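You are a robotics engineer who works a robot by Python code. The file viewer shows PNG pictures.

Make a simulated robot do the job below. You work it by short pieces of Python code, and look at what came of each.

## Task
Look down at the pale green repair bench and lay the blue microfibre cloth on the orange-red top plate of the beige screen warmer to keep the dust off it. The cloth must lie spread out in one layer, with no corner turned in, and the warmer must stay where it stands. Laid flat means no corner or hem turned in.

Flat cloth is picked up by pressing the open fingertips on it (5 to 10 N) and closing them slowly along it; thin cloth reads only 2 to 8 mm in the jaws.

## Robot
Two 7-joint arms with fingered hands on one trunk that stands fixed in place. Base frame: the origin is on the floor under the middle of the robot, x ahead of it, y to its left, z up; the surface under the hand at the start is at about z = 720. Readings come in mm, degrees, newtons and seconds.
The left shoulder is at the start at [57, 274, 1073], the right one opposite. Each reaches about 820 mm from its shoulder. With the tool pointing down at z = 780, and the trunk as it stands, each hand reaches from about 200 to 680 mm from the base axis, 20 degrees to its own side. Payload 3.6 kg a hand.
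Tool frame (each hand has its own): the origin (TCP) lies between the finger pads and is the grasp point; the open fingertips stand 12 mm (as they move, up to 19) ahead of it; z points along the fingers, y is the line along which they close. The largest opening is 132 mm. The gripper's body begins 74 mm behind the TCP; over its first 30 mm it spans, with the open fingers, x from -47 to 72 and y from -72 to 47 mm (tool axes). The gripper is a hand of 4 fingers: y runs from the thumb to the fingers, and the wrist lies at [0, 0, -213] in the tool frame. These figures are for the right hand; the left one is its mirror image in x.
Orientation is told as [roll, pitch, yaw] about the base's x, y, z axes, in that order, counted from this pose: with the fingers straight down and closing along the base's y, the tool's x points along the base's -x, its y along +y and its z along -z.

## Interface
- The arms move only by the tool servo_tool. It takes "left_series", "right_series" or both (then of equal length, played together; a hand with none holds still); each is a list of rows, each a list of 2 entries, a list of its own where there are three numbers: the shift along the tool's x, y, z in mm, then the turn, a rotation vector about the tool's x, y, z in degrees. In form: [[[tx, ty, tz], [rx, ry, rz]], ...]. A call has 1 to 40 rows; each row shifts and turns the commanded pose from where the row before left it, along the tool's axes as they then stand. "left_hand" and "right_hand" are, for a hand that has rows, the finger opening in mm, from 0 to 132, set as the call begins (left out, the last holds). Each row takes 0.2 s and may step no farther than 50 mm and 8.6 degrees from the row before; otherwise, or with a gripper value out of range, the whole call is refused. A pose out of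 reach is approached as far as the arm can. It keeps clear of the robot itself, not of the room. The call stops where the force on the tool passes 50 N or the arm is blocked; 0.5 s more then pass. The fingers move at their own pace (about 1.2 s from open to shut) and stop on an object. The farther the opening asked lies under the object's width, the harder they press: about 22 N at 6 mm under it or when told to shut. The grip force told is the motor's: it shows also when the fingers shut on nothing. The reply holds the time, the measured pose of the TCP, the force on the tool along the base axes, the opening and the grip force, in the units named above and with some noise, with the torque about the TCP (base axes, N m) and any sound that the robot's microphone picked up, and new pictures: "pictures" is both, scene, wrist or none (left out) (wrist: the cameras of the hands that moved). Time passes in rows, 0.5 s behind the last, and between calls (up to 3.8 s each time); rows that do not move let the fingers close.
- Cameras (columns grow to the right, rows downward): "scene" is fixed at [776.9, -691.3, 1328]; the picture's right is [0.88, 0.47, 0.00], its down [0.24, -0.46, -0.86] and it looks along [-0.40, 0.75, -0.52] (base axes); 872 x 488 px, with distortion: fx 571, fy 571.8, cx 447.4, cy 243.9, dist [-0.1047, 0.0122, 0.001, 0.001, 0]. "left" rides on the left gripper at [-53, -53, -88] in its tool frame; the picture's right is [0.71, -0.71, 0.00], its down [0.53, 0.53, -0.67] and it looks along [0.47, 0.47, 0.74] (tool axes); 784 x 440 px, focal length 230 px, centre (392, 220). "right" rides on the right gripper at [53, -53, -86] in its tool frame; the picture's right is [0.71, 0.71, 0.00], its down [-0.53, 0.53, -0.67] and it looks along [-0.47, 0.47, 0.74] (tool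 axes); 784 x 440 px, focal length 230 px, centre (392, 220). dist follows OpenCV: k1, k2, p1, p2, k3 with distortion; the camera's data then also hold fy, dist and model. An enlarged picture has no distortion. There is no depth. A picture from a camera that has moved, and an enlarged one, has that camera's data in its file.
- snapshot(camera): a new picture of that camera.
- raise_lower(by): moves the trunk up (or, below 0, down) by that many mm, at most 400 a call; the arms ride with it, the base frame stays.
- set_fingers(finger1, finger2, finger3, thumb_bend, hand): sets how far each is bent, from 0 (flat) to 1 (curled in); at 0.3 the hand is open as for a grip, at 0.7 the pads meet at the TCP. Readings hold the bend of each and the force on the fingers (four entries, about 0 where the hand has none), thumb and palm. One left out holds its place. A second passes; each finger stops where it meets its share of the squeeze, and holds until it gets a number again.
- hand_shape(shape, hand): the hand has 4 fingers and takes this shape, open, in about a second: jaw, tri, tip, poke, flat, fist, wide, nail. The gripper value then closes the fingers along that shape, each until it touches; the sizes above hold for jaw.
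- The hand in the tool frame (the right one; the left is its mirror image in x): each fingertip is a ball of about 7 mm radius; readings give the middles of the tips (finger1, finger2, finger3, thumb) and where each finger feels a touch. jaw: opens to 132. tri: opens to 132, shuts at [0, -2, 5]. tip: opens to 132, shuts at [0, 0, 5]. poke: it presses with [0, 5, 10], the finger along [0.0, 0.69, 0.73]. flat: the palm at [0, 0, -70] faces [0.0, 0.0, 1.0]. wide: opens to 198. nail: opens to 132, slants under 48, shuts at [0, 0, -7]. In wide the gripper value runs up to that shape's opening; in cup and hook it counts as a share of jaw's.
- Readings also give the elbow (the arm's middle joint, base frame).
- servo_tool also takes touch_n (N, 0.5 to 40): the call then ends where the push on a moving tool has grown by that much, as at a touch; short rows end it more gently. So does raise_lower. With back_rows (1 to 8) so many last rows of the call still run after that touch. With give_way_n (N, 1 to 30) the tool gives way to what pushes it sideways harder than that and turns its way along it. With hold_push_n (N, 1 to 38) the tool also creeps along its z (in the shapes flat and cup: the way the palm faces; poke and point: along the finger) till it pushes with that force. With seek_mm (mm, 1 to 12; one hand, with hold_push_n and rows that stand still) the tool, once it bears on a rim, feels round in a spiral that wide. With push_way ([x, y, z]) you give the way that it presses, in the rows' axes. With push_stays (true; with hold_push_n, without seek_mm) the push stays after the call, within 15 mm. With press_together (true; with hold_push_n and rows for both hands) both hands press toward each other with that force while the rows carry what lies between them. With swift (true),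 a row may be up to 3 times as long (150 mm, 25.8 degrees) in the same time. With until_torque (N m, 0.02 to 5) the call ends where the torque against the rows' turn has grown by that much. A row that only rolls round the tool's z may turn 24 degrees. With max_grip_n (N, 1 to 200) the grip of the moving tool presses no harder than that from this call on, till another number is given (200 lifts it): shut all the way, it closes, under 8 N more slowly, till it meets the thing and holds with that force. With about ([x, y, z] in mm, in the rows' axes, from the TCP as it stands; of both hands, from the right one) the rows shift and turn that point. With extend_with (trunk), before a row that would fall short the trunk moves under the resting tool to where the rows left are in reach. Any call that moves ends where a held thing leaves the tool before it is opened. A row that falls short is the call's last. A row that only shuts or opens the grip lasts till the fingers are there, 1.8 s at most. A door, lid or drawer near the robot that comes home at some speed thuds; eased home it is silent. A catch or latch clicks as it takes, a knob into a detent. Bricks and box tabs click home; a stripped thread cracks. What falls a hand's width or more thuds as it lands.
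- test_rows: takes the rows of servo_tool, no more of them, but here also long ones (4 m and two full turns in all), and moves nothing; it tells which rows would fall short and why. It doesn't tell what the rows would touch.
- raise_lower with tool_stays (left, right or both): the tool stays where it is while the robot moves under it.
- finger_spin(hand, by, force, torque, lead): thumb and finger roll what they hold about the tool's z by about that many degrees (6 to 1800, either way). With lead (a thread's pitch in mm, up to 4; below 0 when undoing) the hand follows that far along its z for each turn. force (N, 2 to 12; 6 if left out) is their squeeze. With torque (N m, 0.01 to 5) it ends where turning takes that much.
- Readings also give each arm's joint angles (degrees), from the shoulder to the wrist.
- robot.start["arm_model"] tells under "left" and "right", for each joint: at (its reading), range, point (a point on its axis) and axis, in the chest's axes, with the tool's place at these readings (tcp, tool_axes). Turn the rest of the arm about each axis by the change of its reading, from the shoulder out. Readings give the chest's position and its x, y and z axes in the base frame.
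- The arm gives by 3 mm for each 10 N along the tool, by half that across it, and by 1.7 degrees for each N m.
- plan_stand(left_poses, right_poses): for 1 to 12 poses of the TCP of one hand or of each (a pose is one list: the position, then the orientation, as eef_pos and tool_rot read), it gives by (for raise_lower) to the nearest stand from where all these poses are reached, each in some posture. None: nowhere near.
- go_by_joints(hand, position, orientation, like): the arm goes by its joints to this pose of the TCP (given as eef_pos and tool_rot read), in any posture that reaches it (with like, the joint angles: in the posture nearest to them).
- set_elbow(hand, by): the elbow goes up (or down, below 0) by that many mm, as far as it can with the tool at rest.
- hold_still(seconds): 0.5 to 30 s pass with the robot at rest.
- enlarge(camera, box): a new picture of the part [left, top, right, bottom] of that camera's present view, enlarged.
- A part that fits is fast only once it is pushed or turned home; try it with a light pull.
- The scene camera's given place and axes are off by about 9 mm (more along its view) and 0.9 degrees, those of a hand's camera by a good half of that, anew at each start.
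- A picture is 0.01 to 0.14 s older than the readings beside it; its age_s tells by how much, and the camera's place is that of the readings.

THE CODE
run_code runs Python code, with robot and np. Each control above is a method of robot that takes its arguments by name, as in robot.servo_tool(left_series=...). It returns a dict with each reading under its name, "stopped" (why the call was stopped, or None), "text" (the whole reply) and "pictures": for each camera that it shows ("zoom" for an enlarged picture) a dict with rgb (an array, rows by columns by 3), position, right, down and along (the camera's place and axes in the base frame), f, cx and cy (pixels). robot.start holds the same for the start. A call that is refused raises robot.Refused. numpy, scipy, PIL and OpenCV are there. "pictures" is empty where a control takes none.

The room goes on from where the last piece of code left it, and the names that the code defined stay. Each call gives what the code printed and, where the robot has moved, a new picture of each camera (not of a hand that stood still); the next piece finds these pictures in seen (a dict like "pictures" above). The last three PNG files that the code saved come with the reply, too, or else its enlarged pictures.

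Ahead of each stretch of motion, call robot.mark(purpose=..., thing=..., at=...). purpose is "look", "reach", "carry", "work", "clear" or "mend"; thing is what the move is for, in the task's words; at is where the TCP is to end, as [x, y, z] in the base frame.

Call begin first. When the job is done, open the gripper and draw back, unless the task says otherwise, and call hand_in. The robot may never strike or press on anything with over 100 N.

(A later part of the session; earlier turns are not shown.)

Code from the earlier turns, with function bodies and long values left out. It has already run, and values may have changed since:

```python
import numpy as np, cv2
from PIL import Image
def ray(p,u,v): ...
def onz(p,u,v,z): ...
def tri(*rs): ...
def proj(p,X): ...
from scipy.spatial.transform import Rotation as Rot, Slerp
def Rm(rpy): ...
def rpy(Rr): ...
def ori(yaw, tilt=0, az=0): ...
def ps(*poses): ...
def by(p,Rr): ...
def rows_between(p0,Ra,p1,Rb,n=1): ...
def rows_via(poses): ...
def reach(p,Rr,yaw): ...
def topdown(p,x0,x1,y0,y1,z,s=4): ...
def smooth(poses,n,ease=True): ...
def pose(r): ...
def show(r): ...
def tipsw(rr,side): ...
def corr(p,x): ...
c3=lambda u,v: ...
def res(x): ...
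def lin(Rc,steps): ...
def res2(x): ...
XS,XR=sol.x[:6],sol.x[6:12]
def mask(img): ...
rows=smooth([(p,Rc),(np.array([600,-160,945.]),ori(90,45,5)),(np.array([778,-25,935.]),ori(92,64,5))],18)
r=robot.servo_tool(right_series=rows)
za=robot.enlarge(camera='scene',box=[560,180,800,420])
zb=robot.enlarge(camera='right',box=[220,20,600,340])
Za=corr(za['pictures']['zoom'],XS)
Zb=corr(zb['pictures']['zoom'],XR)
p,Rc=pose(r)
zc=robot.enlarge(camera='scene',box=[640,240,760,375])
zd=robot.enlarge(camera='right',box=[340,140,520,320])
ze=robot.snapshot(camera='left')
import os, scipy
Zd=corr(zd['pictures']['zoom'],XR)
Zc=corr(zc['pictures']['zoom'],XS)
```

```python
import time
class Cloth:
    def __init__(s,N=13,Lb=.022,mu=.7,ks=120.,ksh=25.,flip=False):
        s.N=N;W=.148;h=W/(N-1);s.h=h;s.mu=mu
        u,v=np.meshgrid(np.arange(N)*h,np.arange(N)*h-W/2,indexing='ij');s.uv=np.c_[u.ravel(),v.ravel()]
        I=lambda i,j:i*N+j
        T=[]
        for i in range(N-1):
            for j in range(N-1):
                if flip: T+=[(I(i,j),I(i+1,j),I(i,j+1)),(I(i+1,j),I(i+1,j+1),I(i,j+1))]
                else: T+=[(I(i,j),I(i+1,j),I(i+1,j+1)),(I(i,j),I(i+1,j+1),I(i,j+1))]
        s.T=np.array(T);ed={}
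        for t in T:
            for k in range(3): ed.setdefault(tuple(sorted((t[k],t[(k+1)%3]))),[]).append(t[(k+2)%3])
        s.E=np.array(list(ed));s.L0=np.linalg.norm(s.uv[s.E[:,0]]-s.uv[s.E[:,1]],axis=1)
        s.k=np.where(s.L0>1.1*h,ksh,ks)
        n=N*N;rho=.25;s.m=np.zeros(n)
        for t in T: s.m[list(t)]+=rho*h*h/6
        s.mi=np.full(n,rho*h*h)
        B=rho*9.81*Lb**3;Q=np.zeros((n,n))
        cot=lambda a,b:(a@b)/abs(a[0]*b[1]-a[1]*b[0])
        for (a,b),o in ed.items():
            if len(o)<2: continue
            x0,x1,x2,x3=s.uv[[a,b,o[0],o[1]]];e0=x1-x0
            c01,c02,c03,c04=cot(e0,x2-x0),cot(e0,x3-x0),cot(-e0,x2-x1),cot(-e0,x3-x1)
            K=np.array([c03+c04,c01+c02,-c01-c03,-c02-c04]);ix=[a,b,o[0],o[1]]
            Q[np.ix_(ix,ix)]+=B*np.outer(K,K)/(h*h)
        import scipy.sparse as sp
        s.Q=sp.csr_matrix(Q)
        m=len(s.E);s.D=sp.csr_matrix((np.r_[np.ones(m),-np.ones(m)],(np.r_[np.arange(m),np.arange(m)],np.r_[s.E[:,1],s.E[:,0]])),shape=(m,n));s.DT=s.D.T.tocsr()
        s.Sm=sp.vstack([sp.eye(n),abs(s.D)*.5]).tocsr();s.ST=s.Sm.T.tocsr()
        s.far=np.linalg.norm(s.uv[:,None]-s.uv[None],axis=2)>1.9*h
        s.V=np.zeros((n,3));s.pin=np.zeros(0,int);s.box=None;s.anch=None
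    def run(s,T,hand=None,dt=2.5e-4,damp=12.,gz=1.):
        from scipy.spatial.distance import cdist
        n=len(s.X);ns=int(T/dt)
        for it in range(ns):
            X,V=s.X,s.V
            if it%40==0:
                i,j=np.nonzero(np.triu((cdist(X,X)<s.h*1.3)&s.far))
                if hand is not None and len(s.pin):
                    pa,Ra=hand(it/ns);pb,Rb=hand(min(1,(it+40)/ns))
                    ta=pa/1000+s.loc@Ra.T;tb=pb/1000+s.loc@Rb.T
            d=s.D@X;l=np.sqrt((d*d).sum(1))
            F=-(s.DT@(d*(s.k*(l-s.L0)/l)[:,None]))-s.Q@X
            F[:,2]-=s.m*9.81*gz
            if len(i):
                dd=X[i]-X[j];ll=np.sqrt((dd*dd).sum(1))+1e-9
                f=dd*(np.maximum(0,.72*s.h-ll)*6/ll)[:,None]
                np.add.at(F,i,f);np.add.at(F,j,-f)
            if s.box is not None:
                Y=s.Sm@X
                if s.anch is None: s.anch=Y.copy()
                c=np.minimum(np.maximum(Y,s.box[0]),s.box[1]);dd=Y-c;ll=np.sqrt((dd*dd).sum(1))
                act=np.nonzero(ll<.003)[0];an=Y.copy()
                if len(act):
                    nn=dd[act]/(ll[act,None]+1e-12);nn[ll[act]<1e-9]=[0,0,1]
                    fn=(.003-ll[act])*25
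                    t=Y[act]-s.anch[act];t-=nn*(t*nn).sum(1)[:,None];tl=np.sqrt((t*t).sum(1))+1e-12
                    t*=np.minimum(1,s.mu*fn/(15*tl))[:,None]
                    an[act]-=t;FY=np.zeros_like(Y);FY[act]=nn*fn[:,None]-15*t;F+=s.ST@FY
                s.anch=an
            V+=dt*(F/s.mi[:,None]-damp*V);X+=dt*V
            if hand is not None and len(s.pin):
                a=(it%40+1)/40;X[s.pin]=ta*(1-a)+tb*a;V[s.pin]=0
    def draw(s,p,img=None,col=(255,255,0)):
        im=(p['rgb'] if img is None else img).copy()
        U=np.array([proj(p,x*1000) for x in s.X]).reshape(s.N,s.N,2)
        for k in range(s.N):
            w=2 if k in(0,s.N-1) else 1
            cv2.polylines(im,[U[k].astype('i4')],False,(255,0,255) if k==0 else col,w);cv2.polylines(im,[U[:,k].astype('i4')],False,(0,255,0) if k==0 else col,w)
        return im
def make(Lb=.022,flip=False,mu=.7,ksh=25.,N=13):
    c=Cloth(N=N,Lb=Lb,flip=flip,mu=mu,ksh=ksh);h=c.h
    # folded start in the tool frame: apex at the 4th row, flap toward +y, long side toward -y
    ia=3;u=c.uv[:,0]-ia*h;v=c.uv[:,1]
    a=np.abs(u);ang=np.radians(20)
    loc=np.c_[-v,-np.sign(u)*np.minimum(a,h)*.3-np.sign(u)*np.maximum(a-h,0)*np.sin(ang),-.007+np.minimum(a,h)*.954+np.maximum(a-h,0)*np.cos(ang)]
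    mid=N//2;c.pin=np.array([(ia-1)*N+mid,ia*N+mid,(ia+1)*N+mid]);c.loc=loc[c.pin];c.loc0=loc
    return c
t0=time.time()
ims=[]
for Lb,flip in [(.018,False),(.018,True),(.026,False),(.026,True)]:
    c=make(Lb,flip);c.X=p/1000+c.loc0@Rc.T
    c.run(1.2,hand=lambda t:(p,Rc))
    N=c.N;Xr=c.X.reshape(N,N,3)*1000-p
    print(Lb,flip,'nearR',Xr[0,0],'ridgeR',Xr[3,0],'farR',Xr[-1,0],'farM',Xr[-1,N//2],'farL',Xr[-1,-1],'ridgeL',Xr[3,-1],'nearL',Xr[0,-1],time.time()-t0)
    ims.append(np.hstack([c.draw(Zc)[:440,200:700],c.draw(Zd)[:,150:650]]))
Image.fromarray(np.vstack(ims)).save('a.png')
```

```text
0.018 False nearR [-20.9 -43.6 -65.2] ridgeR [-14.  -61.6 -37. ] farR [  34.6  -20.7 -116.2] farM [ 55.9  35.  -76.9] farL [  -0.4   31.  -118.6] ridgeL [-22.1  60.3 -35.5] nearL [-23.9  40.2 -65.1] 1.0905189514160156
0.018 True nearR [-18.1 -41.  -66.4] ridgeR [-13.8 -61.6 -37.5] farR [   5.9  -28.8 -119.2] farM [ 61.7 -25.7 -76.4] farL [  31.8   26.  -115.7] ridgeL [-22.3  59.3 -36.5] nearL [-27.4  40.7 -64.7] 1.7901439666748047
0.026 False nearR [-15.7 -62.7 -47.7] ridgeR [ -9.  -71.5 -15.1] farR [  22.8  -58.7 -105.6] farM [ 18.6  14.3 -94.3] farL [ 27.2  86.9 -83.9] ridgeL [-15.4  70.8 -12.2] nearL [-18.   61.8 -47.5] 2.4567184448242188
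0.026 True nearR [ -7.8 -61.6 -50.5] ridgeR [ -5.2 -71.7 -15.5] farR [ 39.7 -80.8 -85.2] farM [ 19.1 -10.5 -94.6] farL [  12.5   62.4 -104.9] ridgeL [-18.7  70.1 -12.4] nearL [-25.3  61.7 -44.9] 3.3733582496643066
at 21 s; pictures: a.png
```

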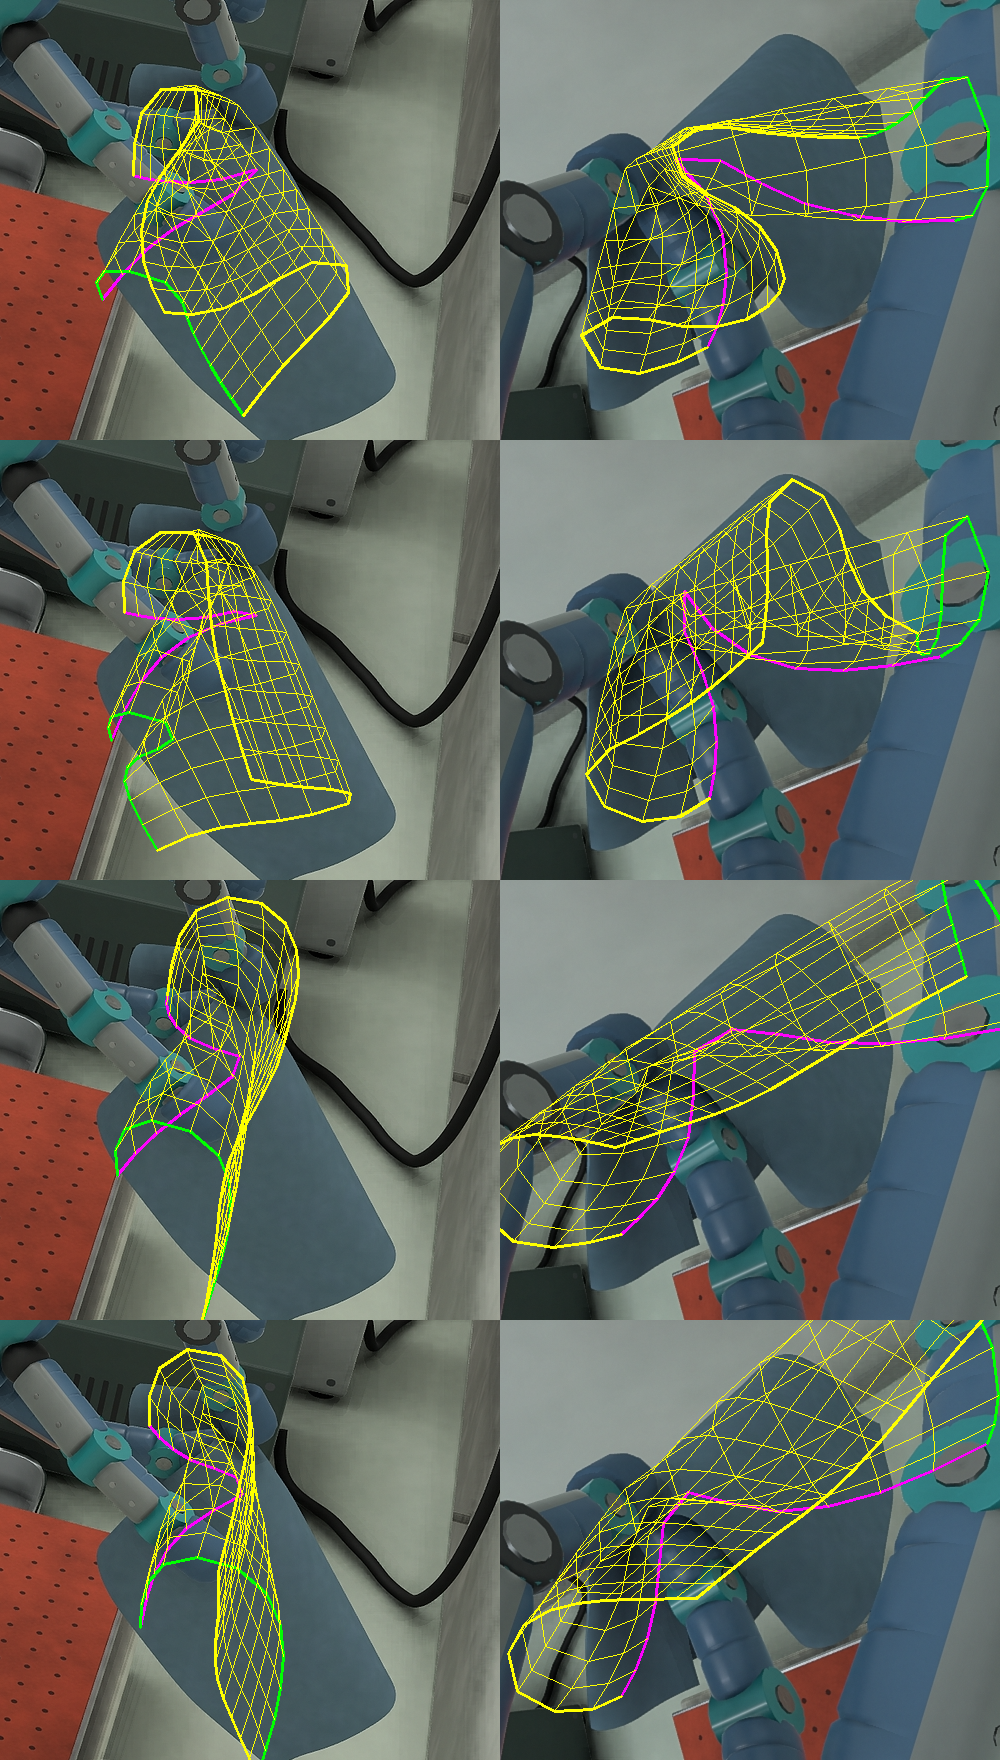

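```python
import copy
def guided(Lb,flip,mu=.7,ksh=25.,roll=0):
    c=make(Lb,flip,mu,ksh);N=c.N
    Rr=Rot.from_euler('y',roll,degrees=True).as_matrix()
    c.loc=c.loc@Rr.T;c.X=p/1000+(c.loc0@Rr.T)@Rc.T
    c.run(.5,hand=lambda t:(p,Rc))
    g={(N-1,0):(45,-32,-118),(6,0):(5,-27,-92),(2,0):(-29,6,-74),(0,0):(-15,22,-72),(3,N-1):(-34,60,-28),(0,N-1):(-30,42,-57),(N-1,N-1):(0,42,-118),(N-1,4):(75,-22,-85)}
    ix=[i*N+j for i,j in g];tg=(np.array(list(g.values()))+p)/1000
    for k in range(80):
        c.X[ix]+=np.clip((tg-c.X[ix])*.3,-.002,.002)
        c.run(.01,hand=lambda t:(p,Rc))
    c.V*=0
    return c
def desc(c,p):
    N=c.N;Xr=c.X.reshape(N,N,3)*1000-p
    return f'nearR {Xr[0,0]} ridgeR {Xr[3,0]} farR {Xr[-1,0]} farM {Xr[-1,N//2]} farL {Xr[-1,-1]} ridgeL {Xr[3,-1]} nearL {Xr[0,-1]}'
ims=[];models={}
for Lb,flip,ksh,roll in [(.018,True,25,0),(.018,True,100,0),(.016,True,100,-25),(.02,True,100,-25),(.018,False,100,-25)]:
    c=guided(Lb,flip,ksh=ksh,roll=roll);a_=c.draw(Zc)[:440,200:700]
    print(desc(c,p))
    c.run(1.5,hand=lambda t:(p,Rc));print(Lb,flip,ksh,roll,desc(c,p))
    ims.append(np.hstack([a_,c.draw(Zc)[:440,200:700],c.draw(Zd)[:,150:650]]));models[(Lb,flip,ksh,roll)]=c
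Image.fromarray(np.vstack(ims)).resize((1050,1540)).save('a.png')
```

```text
nearR [-23.4 -21.5 -37.1] ridgeR [-10.7 -36.8 -49.5] farR [ 22.5 -66.3 -97.4] farM [ 49.7 -16.5 -82.4] farL [  7.7  16.7 -78.1] ridgeL [-12.5  34.4 -34.8] nearL [ -8.7  26.7 -51.6]
0.018 True 25 0 nearR [-30.8 -21.  -55.1] ridgeR [-24.7 -51.9 -36. ] farR [  15.5  -20.9 -120.8] farM [ 64.9 -28.4 -72.9] farL [  35.3   22.1 -115.5] ridgeL [-21.5  54.7 -43. ] nearL [-24.5  33.2 -70. ]
nearR [ -2.9 -23.6 -28. ] ridgeR [  2.8 -46.4 -25.1] farR [ 51.1 -45.8 -92.6] farM [ 50.3  -7.2 -79. ] farL [ 14.2  47.7 -96.4] ridgeL [-31.5  62.3 -17. ] nearL [-19.8  57.9 -47.5]
0.018 True 100 0 nearR [-15.9 -48.1 -59. ] ridgeR [ -5.4 -65.8 -28.5] farR [ 33.8 -72.6 -93.8] farM [ 18.8  -3.8 -96. ] farL [  16.6   68.9 -100.9] ridgeL [-18.9  68.7 -16.9] nearL [-23.4  57.6 -50.2]
nearR [ 26.   -4.5 -25.1] ridgeR [ 14.3 -24.1 -41.5] farR [ 59.3 -19.9 -70.1] farM [ 51.3   5.9 -68.4] farL [ 11.    4.8 -61.3] ridgeL [-32.1  14.5 -28.8] nearL [-38.7   7.  -51.6]
0.016 True 100 -25 nearR [-16.9 -33.1 -66.5] ridgeR [  8.1 -51.6 -48.4] farR [  56.6  -12.5 -109.4] farM [ -7.6 -30.1 -90.9] farL [  -2.6   38.4 -115.4] ridgeL [-43.1  49.4 -30.5] nearL [-48.8  27.  -56.4]
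nearR [ -7.  -28.9 -29.9] ridgeR [ 23.9 -38.8 -33.7] farR [ 87.9 -25.7 -68.7] farM [ 40.1   5.8 -81.3] farL [  0.9  38.1 -68.1] ridgeL [-46.1  50.3  -6.7] nearL [-40.5  28.5 -31.9]
0.02 True 100 -25 nearR [ 16.3 -47.8 -61.4] ridgeR [ 25.8 -61.9 -28.9] farR [ 73.4 -50.  -87.1] farM [ 16.6  -4.1 -95.4] farL [ -18.5   60.4 -104.5] ridgeL [-45.5  56.3 -11.6] nearL [-49.8  44.7 -44.4]
nearR [-20.5 -34.2 -50.2] ridgeR [ -2.2 -36.2 -50.9] farR [ 16.2 -13.  -66. ] farM [ 36.2  35.4 -70.2] farL [ 14.1  90.2 -76.3] ridgeL [-22.6  32.8 -23. ] nearL [-19.7   5.6  -9.4]
0.018 False 100 -25 nearR [ -8.3 -28.4 -74.3] ridgeR [ -8.6 -51.7 -46.8] farR [  38.3  -15.1 -114.6] farM [ 54.1  42.4 -74.8] farL [  -5.2   39.1 -114.7] ridgeL [-47.5  42.5 -31.7] nearL [-44.9  18.2 -59. ]
at 21 s; pictures: a.png
```

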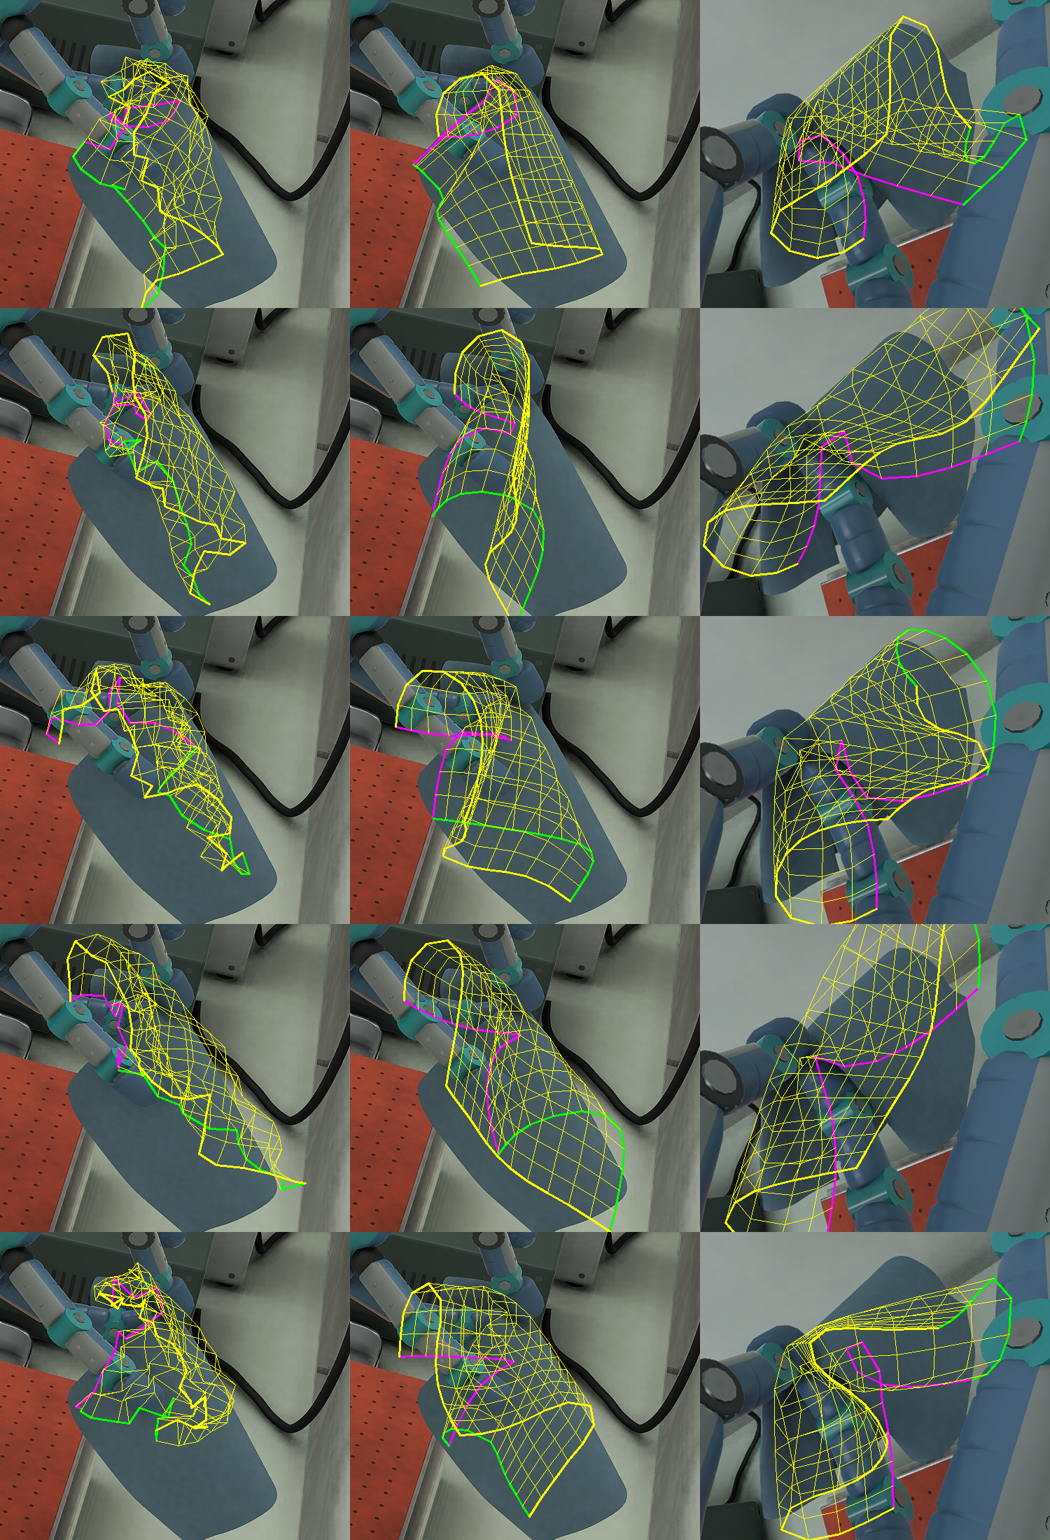

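```python
import inspect
def run(s,T,hand=None,dt=2.5e-4,damp=12.,guide=None):
    from scipy.spatial.distance import cdist
    ns=int(T/dt)
    for it in range(ns):
        X,V=s.X,s.V
        if it%40==0:
            i,j=np.nonzero(np.triu((cdist(X,X)<s.h*1.1)&s.far))
            if hand is not None and len(s.pin):
                pa,Ra=hand(it/ns);pb,Rb=hand(min(1,(it+40)/ns))
                ta=pa/1000+s.loc@Ra.T;tb=pb/1000+s.loc@Rb.T
        d=s.D@X;l=np.sqrt((d*d).sum(1))
        F=-(s.DT@(d*(s.k*(l-s.L0)/l)[:,None]))-s.Q@X
        F[:,2]-=s.m*9.81
        if guide is not None: F[guide[0]]+=guide[2]*(guide[1]-X[guide[0]])
        if len(i):
            dd=X[i]-X[j];ll=np.sqrt((dd*dd).sum(1))+1e-9
            f=dd*(np.maximum(0,.72*s.h-ll)*6/ll)[:,None]
            np.add.at(F,i,f);np.add.at(F,j,-f)
        if s.box is not None:
            Y=s.Sm@X
            if s.anch is None: s.anch=Y.copy()
            c=np.minimum(np.maximum(Y,s.box[0]),s.box[1]);dd=Y-c;ll=np.sqrt((dd*dd).sum(1))
            act=np.nonzero(ll<.0035)[0];an=Y.copy()
            if len(act):
                nn=dd[act]/(ll[act,None]+1e-12);nn[ll[act]<1e-9]=[0,0,1]
                fn=(.0035-ll[act])*25
                t=Y[act]-s.anch[act];t-=nn*(t*nn).sum(1)[:,None];tl=np.sqrt((t*t).sum(1))+1e-12
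                t*=np.minimum(1,s.mu*fn/(15*tl))[:,None]
                an[act]-=t;FY=np.zeros_like(Y);FY[act]=nn*fn[:,None]-15*t;F+=s.ST@FY
            s.anch=an
        V+=dt*(F/s.mi[:,None]-damp*V);X+=dt*V
        if hand is not None and len(s.pin):
            a=(it%40+1)/40;X[s.pin]=ta*(1-a)+tb*a;V[s.pin]=0
Cloth.run=run
def guided(Lb,flip,mu=.7,ksh=25.,roll=0,twist=0,ia=3):
    c=make(Lb,flip,mu,ksh);N=c.N
    Rr=Rot.from_euler('yz',[roll,twist],degrees=True).as_matrix()
    c.loc=c.loc@Rr.T;c.X=p/1000+(c.loc0@Rr.T)@Rc.T
    g={(N-1,0):(45,-32,-118),(7,0):(5,-27,-92),(3,0):(-27,-2,-72),(0,0):(-22,22,-68),(3,N-1):(-34,60,-28),(0,N-1):(-30,44,-57),(N-1,N-1):(0,42,-118),(N-1,4):(75,-22,-85)}
    ix=np.array([i*N+j for i,j in g]);tg=(np.array(list(g.values()))+p)/1000
    c.run(.3,hand=lambda t:(p,Rc),guide=(ix,tg,.2),damp=30)
    c.run(.8,hand=lambda t:(p,Rc),guide=(ix,tg,1.5),damp=30)
    return c
ims=[];models={}
for key in [(.018,True,25,0,0),(.018,True,25,-25,-30),(.018,True,25,-25,30),(.016,True,15,-20,0),(.018,True,8,-20,0)]:
    Lb,flip,ksh,roll,tw=key
    c=guided(Lb,flip,ksh=ksh,roll=roll,twist=tw);a_=c.draw(Zc)[:440,200:700]
    print(desc(c,p))
    c.run(2,hand=lambda t:(p,Rc),damp=20);print(key,desc(c,p))
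    ims.append(np.hstack([a_,c.draw(Zc)[:440,200:700],c.draw(Zd)[:,150:650]]));models[key]=c
Image.fromarray(np.vstack(ims)).resize((1050,1540)).save('a.png')
```

```text
nearR [-23.3  21.6 -68.1] ridgeR [-28.3  -3.4 -66.7] farR [  43.9  -32.6 -111.8] farM [ 56.3  -1.  -84.3] farL [   2.3   39.6 -113.8] ridgeL [-31.2  59.4 -26.9] nearL [-30.4  44.6 -57.3]
(0.018, True, 25, 0, 0) nearR [-19.7 -41.8 -65.3] ridgeR [-13.8 -62.2 -36.4] farR [   6.4  -30.  -119. ] farM [ 62.5 -21.3 -77.1] farL [  27.9   27.  -116.4] ridgeL [-28.8  57.2 -33.7] nearL [-36.7  36.7 -59.7]
nearR [-22.8  22.1 -68.3] ridgeR [-30.   -3.7 -64.7] farR [  43.6  -32.2 -111.2] farM [ 56.5   3.1 -83.8] farL [   1.    41.1 -114.5] ridgeL [-39.   56.2 -27.5] nearL [-31.3  45.2 -58. ]
(0.018, True, 25, -25, -30) nearR [-32.3  -8.2 -73. ] ridgeR [-39.9 -32.7 -49.3] farR [  43.7  -17.9 -115.1] farM [ 68.6  19.3 -73.5] farL [  11.4   35.3 -117. ] ridgeL [-53.3  35.7 -34. ] nearL [-42.4  21.1 -62.5]
nearR [-21.8  23.2 -70.3] ridgeR [-25.6  -2.7 -68.2] farR [  43.6  -32.7 -111.7] farM [ 55.4  -1.4 -84.1] farL [   2.1   39.5 -113.6] ridgeL [-31.4  59.2 -27.2] nearL [-31.4  45.3 -57.6]
(0.018, True, 25, -25, 30) nearR [ -3.3 -11.  -79.6] ridgeR [  4.  -38.3 -62.5] farR [  74.8  -15.8 -100. ] farM [ 12.1 -27.2 -92.4] farL [ -15.8   24.3 -116.2] ridgeL [-25.7  62.8 -25.7] nearL [-28.   51.1 -56.4]
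nearR [-19.6  22.4 -67.7] ridgeR [-28.6  -3.3 -64.4] farR [  43.7  -32.1 -112.6] farM [ 56.8   1.  -83.6] farL [   2.    40.  -113.6] ridgeL [-34.3  58.1 -27.9] nearL [-30.7  44.9 -58.5]
(0.016, True, 15, -20, 0) nearR [-18.    8.6 -69.6] ridgeR [-31.9 -19.8 -58.3] farR [  65.1  -32.5 -102.6] farM [ 73.4   6.2 -70.6] farL [  20.7   30.6 -115.2] ridgeL [-37.7  48.  -39.5] nearL [-39.5  25.3 -66.3]
nearR [-22.1  22.6 -70.2] ridgeR [-28.4  -3.7 -67.4] farR [  44.5  -32.5 -114. ] farM [ 56.1   0.3 -84.2] farL [   2.    40.1 -114.5] ridgeL [-34.2  58.4 -27.2] nearL [-31.3  44.8 -57.5]
(0.018, True, 8, -20, 0) nearR [ -6.  -35.4 -72.1] ridgeR [  2.2 -57.9 -45.4] farR [  22.1  -17.7 -121.2] farM [ 69.8   2.9 -73.8] farL [  22.2   36.8 -115.3] ridgeL [-42.7  44.3 -39.3] nearL [-38.2  25.5 -67.4]
at 21 s; pictures: a.png
```

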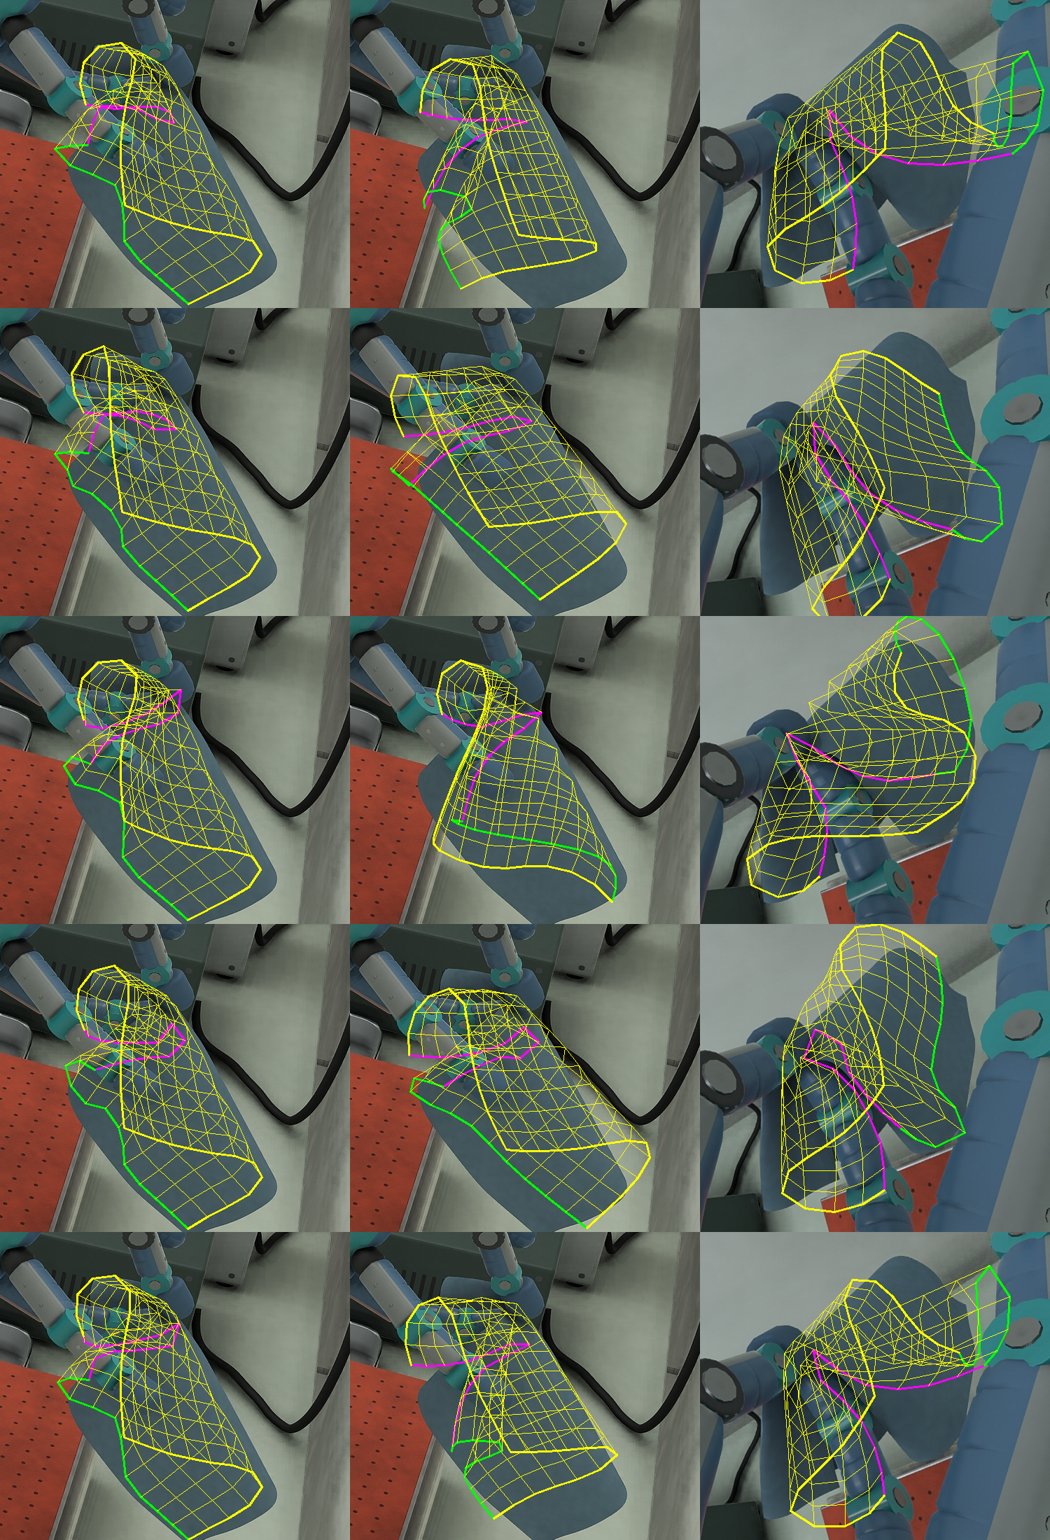

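```python
rng=np.random.default_rng(0)
obs={(12,0):(45,-32,-118),(7,0):(5,-27,-92),(3,0):(-27,-2,-74),(3,12):(-34,60,-28),(0,12):(-30,44,-57),(12,4):(75,-22,-85),(12,12):(0,42,-118)}
oix=np.array([i*13+j for i,j in obs]);otg=np.array(list(obs.values()),float)
def cand(Lb,flip,ksh,roll,twist,pitch):
    c=make(Lb,flip,.7,ksh);N=c.N
    Rr=Rot.from_euler('yzx',[roll,twist,pitch],degrees=True).as_matrix()
    off=np.array([0,0,.005])
    c.loc=c.loc@Rr.T+off;c.X=p/1000+(c.loc0@Rr.T+off)@Rc.T
    c.run(.2,hand=lambda t:(p,Rc),guide=(oix,(otg+p)/1000,.2),damp=30)
    c.run(.4,hand=lambda t:(p,Rc),guide=(oix,(otg+p)/1000,1.),damp=30)
    c.run(1.3,hand=lambda t:(p,Rc),damp=18)
    e=np.linalg.norm(c.X[oix]*1000-p-otg,axis=1);e[-1]*=.5
    return c,float(np.sqrt((e**2).mean()))
pool=[];t0=time.time()
while time.time()-t0<100:
    key=(rng.uniform(.014,.023),bool(rng.random()<.7),float(rng.choice([6,12,25,50])),rng.uniform(-50,0),rng.uniform(-40,20),rng.uniform(-25,25))
    c,e=cand(*key);pool.append((e,key,c))
pool.sort(key=lambda a:a[0])
print(len(pool))
for e,key,c in pool[:8]: print(round(e,1),np.round(np.array(key,float)*[1000,1,1,1,1,1],0),desc(c,p))
```

```text
84
14.9 [ 20.   1.  12. -49.   9.  21.] nearR [ -8.1  27.7 -74.6] ridgeR [-36.6  12.4 -58.8] farR [  44.3  -30.1 -112.1] farM [ 67.9  11.6 -76. ] farL [  12.2   41.5 -113.9] ridgeL [-46.1  45.3 -29.8] nearL [-30.3  43.  -60.6]
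15.6 [ 20.   1.  12. -15.  -5.  12.] nearR [-16.8   3.8 -79.6] ridgeR [-36.7 -15.7 -57.4] farR [  49.5  -36.1 -110.9] farM [ 80.2   0.3 -69.4] farL [  33.4   35.  -114.5] ridgeL [-30.7  53.4 -36.4] nearL [-22.   38.5 -65.5]
16.0 [ 20.   1.  12. -16.  -8.  17.] nearR [-13.9   6.1 -80. ] ridgeR [-35.1 -13.4 -58.9] farR [  51.6  -37.5 -108.9] farM [ 80.9   0.8 -67.9] farL [  34.8   36.1 -113.3] ridgeL [-30.4  53.8 -36.3] nearL [-20.2  39.6 -65.4]
16.5 [ 20.   1.  12. -26.  13.  22.] nearR [ -3.5   6.4 -81.4] ridgeR [-27.5 -13.5 -63.3] farR [  52.9  -38.8 -106.7] farM [ 76.4   7.7 -70.5] farL [  26.8   45.  -110.1] ridgeL [-31.   54.9 -33.2] nearL [-17.8  44.4 -63.4]
17.2 [ 22.   1.  12. -21.  -6.  22.] nearR [-10.4   6.5 -80.6] ridgeR [-31.4 -14.7 -60.8] farR [  56.3  -37.9 -106.1] farM [ 81.3   6.1 -66.5] farL [  34.5   41.5 -111. ] ridgeL [-32.3  52.9 -35.5] nearL [-20.   40.9 -64.8]
17.5 [ 20.   1.  12. -31.  20.  24.] nearR [  7.2   2.8 -81.2] ridgeR [-21.1 -13.5 -66.3] farR [  53.7  -37.8 -106. ] farM [ 74.3  11.3 -71.4] farL [  22.5   46.7 -109.9] ridgeL [-31.8  54.8 -32.5] nearL [-15.9  47.1 -62.4]
17.9 [ 21.   1.  12. -13.   3.  22.] nearR [ -9.2   9.2 -80.5] ridgeR [-33.3  -8.5 -60.7] farR [  49.1  -44.4 -106.7] farM [ 80.4  -5.4 -67.3] farL [  38.8   37.3 -110.7] ridgeL [-23.   58.9 -34.1] nearL [-13.1  45.6 -63.9]
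18.3 [ 18.   1.   6. -16. -21.  11.] nearR [-19.1  -1.9 -79.9] ridgeR [-37.  -21.7 -56.1] farR [  45.3  -30.8 -115.1] farM [ 79.4   3.2 -70.8] farL [  30.5   29.7 -118.8] ridgeL [-36.8  44.9 -42. ] nearL [-25.6  28.7 -69.6]
at 21 s; pictures: none, as the robot has not moved
```

```python
BOX=(np.array([.6435,-.096,.72]),np.array([.7562,.1025,.7905]))
def evaluate(c):
    X=c.X*1000;T=c.T
    n=np.cross(X[T[:,1]]-X[T[:,0]],X[T[:,2]]-X[T[:,0]])/2;A=np.linalg.norm(n,axis=1)
    under=A[n[:,2]/A<-.2].sum()/A.sum()
    im=np.zeros((400,400),'u1')
    for t in T: cv2.fillConvexPoly(im,(X[t][:,:2]-[500,-200]).round().astype('i4'),1)
    cover=im[104:302,144:256].mean();area=im.sum()/149**2
    uv=c.uv*1000-c.uv.mean(0)*1000;Y=X[:,:2]-X[:,:2].mean(0)
    ang=np.degrees(np.arctan2((uv[:,0]*Y[:,1]-uv[:,1]*Y[:,0]).sum(),(uv*Y).sum()))
    return dict(under=round(under,2),area=round(area,2),cover=round(cover,2),ang=round(ang),cx=round(X[:,0].mean()),cy=round(X[:,1].mean()),top=round(X[:,2].max()-794))
def pic(c,hp=None):
    im=np.full((300,300,3),220,'u1');X=c.X*1000
    f=lambda x:np.c_[150-x[:,1],860-x[:,0]].round().astype('i4')
    cv2.rectangle(im,(150-102,860-756),(150+96,860-643),(220,80,50),-1)
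    T=c.T[np.argsort(X[c.T][:,:,2].mean(1))]
    for t in T:
        n=np.cross(X[t[1]]-X[t[0]],X[t[2]]-X[t[0]]);n/=np.linalg.norm(n)
        col=(int(40+60*n[2]),int(60+90*n[2]),int(120+120*n[2])) if n[2]>0 else (30,int(120-120*n[2]),30)
        cv2.fillConvexPoly(im,f(X[t]),col)
    if hp is not None: cv2.circle(im,tuple(int(a) for a in f(np.array([hp]))[0]),4,(0,0,0),-1)
    return im
def trial(c0,wps,mu=.7,speed=90,frames=False,start=None):
    c=copy.copy(c0);c.X=c0.X.copy();c.V=c0.V.copy()*0;c.box=BOX;c.anch=None;c.mu=mu
    a=start or (p,Rc);fr=[]
    for w in wps:
        b=(np.array(w[:3],float),ori(*w[3:]));sl=Slerp([0,1],Rot.from_matrix([a[1],b[1]]))
        T=max(np.linalg.norm(b[0]-a[0]),2*np.degrees(Rot.from_matrix(a[1].T@b[1]).magnitude()))/speed
        c.run(max(.04,round(T/.01)*.01)+1e-6,hand=lambda t:(a[0]*(1-t)+b[0]*t,sl(min(t,1)).as_matrix()),damp=10)
        a=b
        if frames: fr.append(pic(c,a[0]))
    c.pin=np.zeros(0,int);c.run(.8,damp=10)
    fr.append(pic(c))
    return c,fr
strat={
 'straight':[(775,-5,900,90,60,0),(750,0,865,90,55,0),(715,3,835,90,45,0),(685,3,818,90,38,0),(662,3,810,90,30,0)],
 'wedge':[(765,-110,915,72,58,-15),(755,-105,860,70,55,-18),(725,-70,835,72,48,-15),(695,-25,820,82,40,-5),(662,3,810,92,30,3)],
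 'side':[(740,-100,935,90,55,0),(735,-100,870,90,52,0),(715,-55,840,90,45,0),(690,-10,820,90,40,0),(662,3,810,90,30,0)],
}
out=[];t0=time.time()
for k,w in strat.items():
    for m in (0,1):
        c,fr=trial(pool[m][2],w,frames=True);print(k,m,evaluate(c),round(time.time()-t0));out.append(np.hstack(fr))
Image.fromarray(np.vstack(out)).resize((1440,1440)).save('a.png')
```

```text
straight 0 {'under': np.float64(0.23), 'area': np.float64(0.7), 'cover': np.float64(0.6), 'ang': 25, 'cx': 701, 'cy': 21, 'top': 17} 5
straight 1 {'under': np.float64(0.21), 'area': np.float64(0.75), 'cover': np.float64(0.67), 'ang': 14, 'cx': 703, 'cy': 13, 'top': 13} 10
wedge 0 {'under': np.float64(0.31), 'area': np.float64(0.63), 'cover': np.float64(0.56), 'ang': -31, 'cx': 704, 'cy': -18, 'top': 28} 17
wedge 1 {'under': np.float64(0.26), 'area': np.float64(0.64), 'cover': np.float64(0.59), 'ang': -12, 'cx': 705, 'cy': -16, 'top': 25} 22
side 0 {'under': np.float64(0.49), 'area': np.float64(0.41), 'cover': np.float64(0.34), 'ang': 23, 'cx': 708, 'cy': -26, 'top': 28} 28
side 1 {'under': np.float64(0.52), 'area': np.float64(0.4), 'cover': np.float64(0.33), 'ang': 29, 'cx': 713, 'cy': -19, 'top': 25} 34
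at 21 s; pictures: a.png
```

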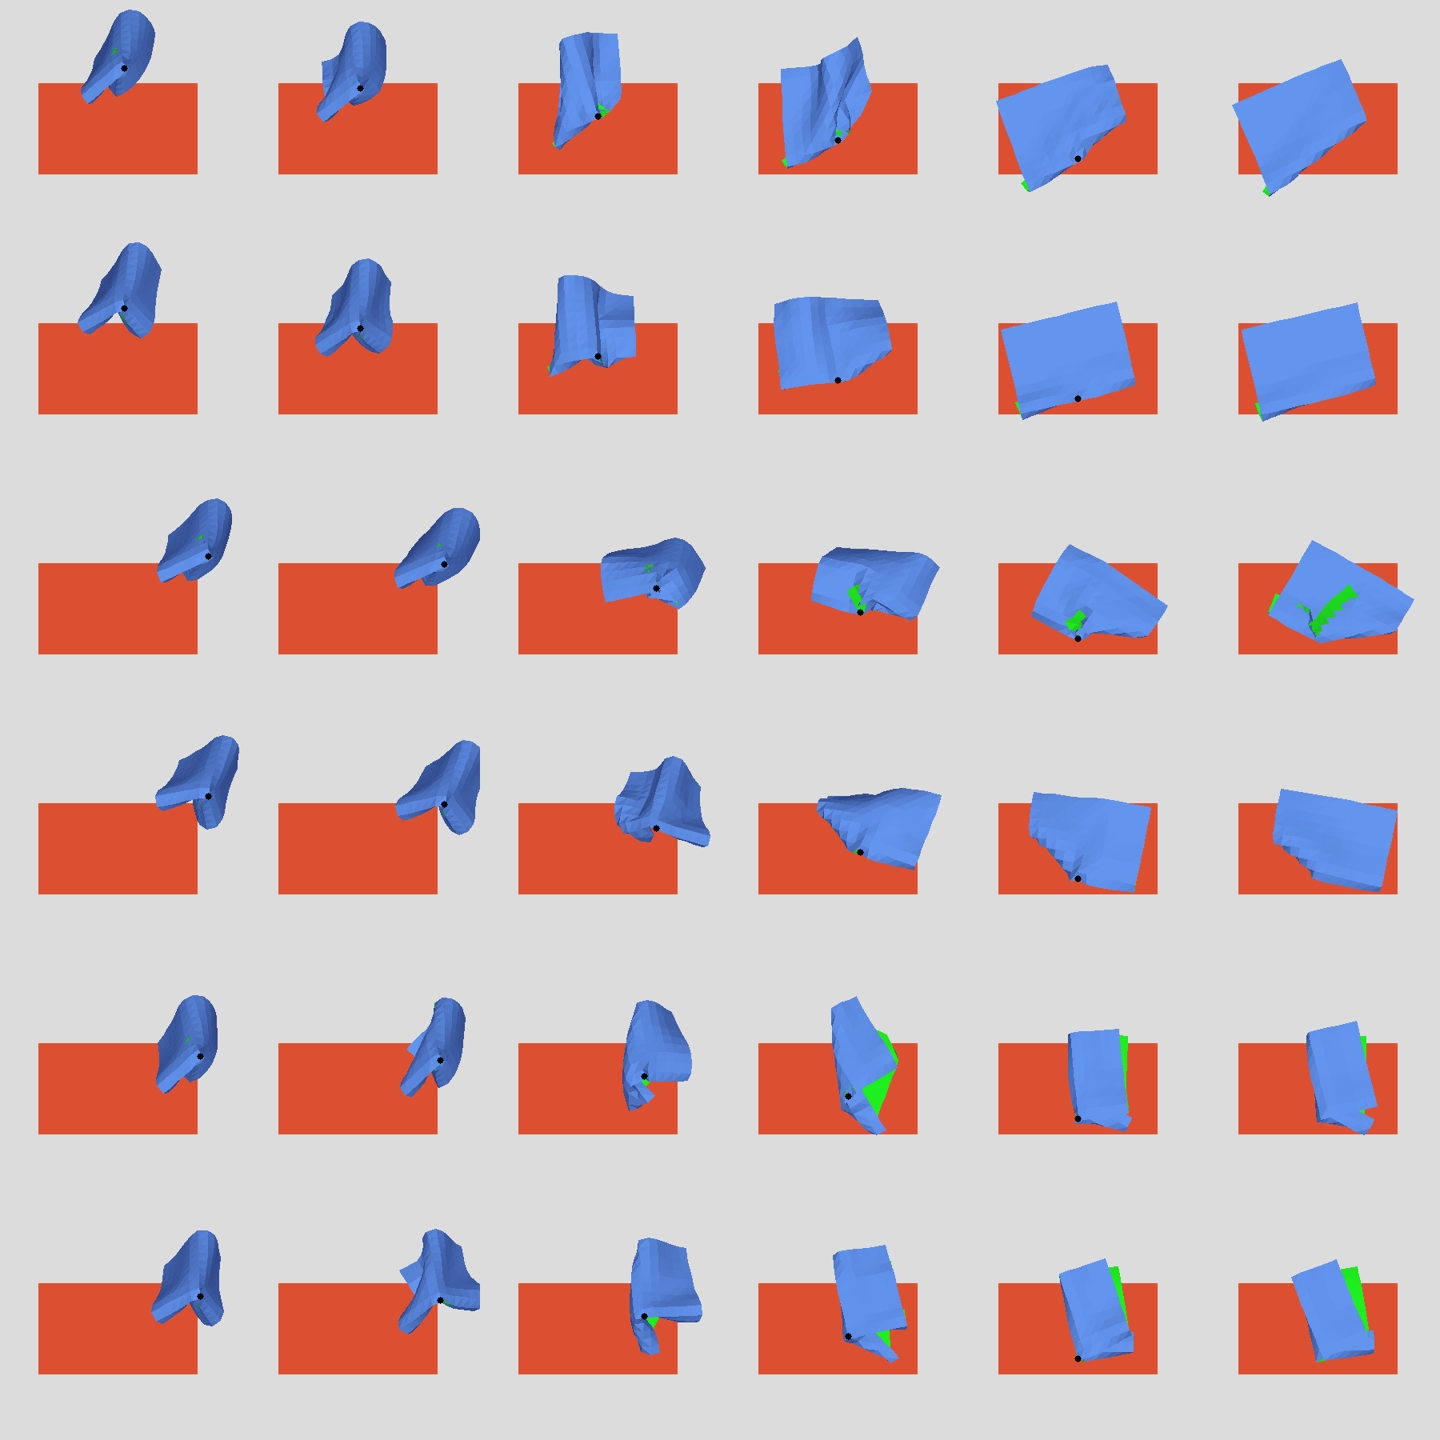

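```python
def evaluate2(c): return {k:float(v) for k,v in evaluate(c).items()}
strat={
 'over':[(775,-5,900,90,60,0),(740,0,870,90,55,0),(670,3,850,90,40,0),(620,3,830,90,30,0),(622,3,803,90,28,0),(665,3,806,90,28,0)],
 'over2':[(775,-5,900,90,60,0),(740,0,860,90,55,0),(680,3,835,90,40,0),(605,3,815,90,25,0),(610,3,800,90,25,0),(665,3,806,90,28,0)],
 'high':[(775,-5,900,90,60,0),(740,0,880,90,55,0),(690,3,870,90,40,0),(645,3,860,90,25,0),(645,3,830,90,25,0),(665,3,806,90,25,0)],
}
out=[];t0=time.time()
for k,w in strat.items():
    for m in (0,1):
        c,fr=trial(pool[m][2],w,frames=True);print(k,m,evaluate2(c),round(time.time()-t0));out.append(np.hstack(fr))
Image.fromarray(np.vstack(out)).resize((1575,1350)).save('a.png')
```

```text
over 0 {'under': 0.02, 'area': 0.92, 'cover': 0.68, 'ang': 41.0, 'cx': 683.0, 'cy': 27.0, 'top': 12.0} 5
over 1 {'under': 0.0, 'area': 0.89, 'cover': 0.69, 'ang': 18.0, 'cx': 673.0, 'cy': 5.0, 'top': 4.0} 10
over2 0 {'under': 0.06, 'area': 0.83, 'cover': 0.57, 'ang': 62.0, 'cx': 676.0, 'cy': 39.0, 'top': 16.0} 16
over2 1 {'under': 0.0, 'area': 0.91, 'cover': 0.7, 'ang': 23.0, 'cx': 674.0, 'cy': 1.0, 'top': 3.0} 23
high 0 {'under': 0.15, 'area': 0.75, 'cover': 0.66, 'ang': 12.0, 'cx': 680.0, 'cy': 19.0, 'top': 26.0} 28
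high 1 {'under': 0.0, 'area': 0.88, 'cover': 0.7, 'ang': 14.0, 'cx': 675.0, 'cy': 9.0, 'top': 5.0} 32
at 21 s; pictures: a.png
```

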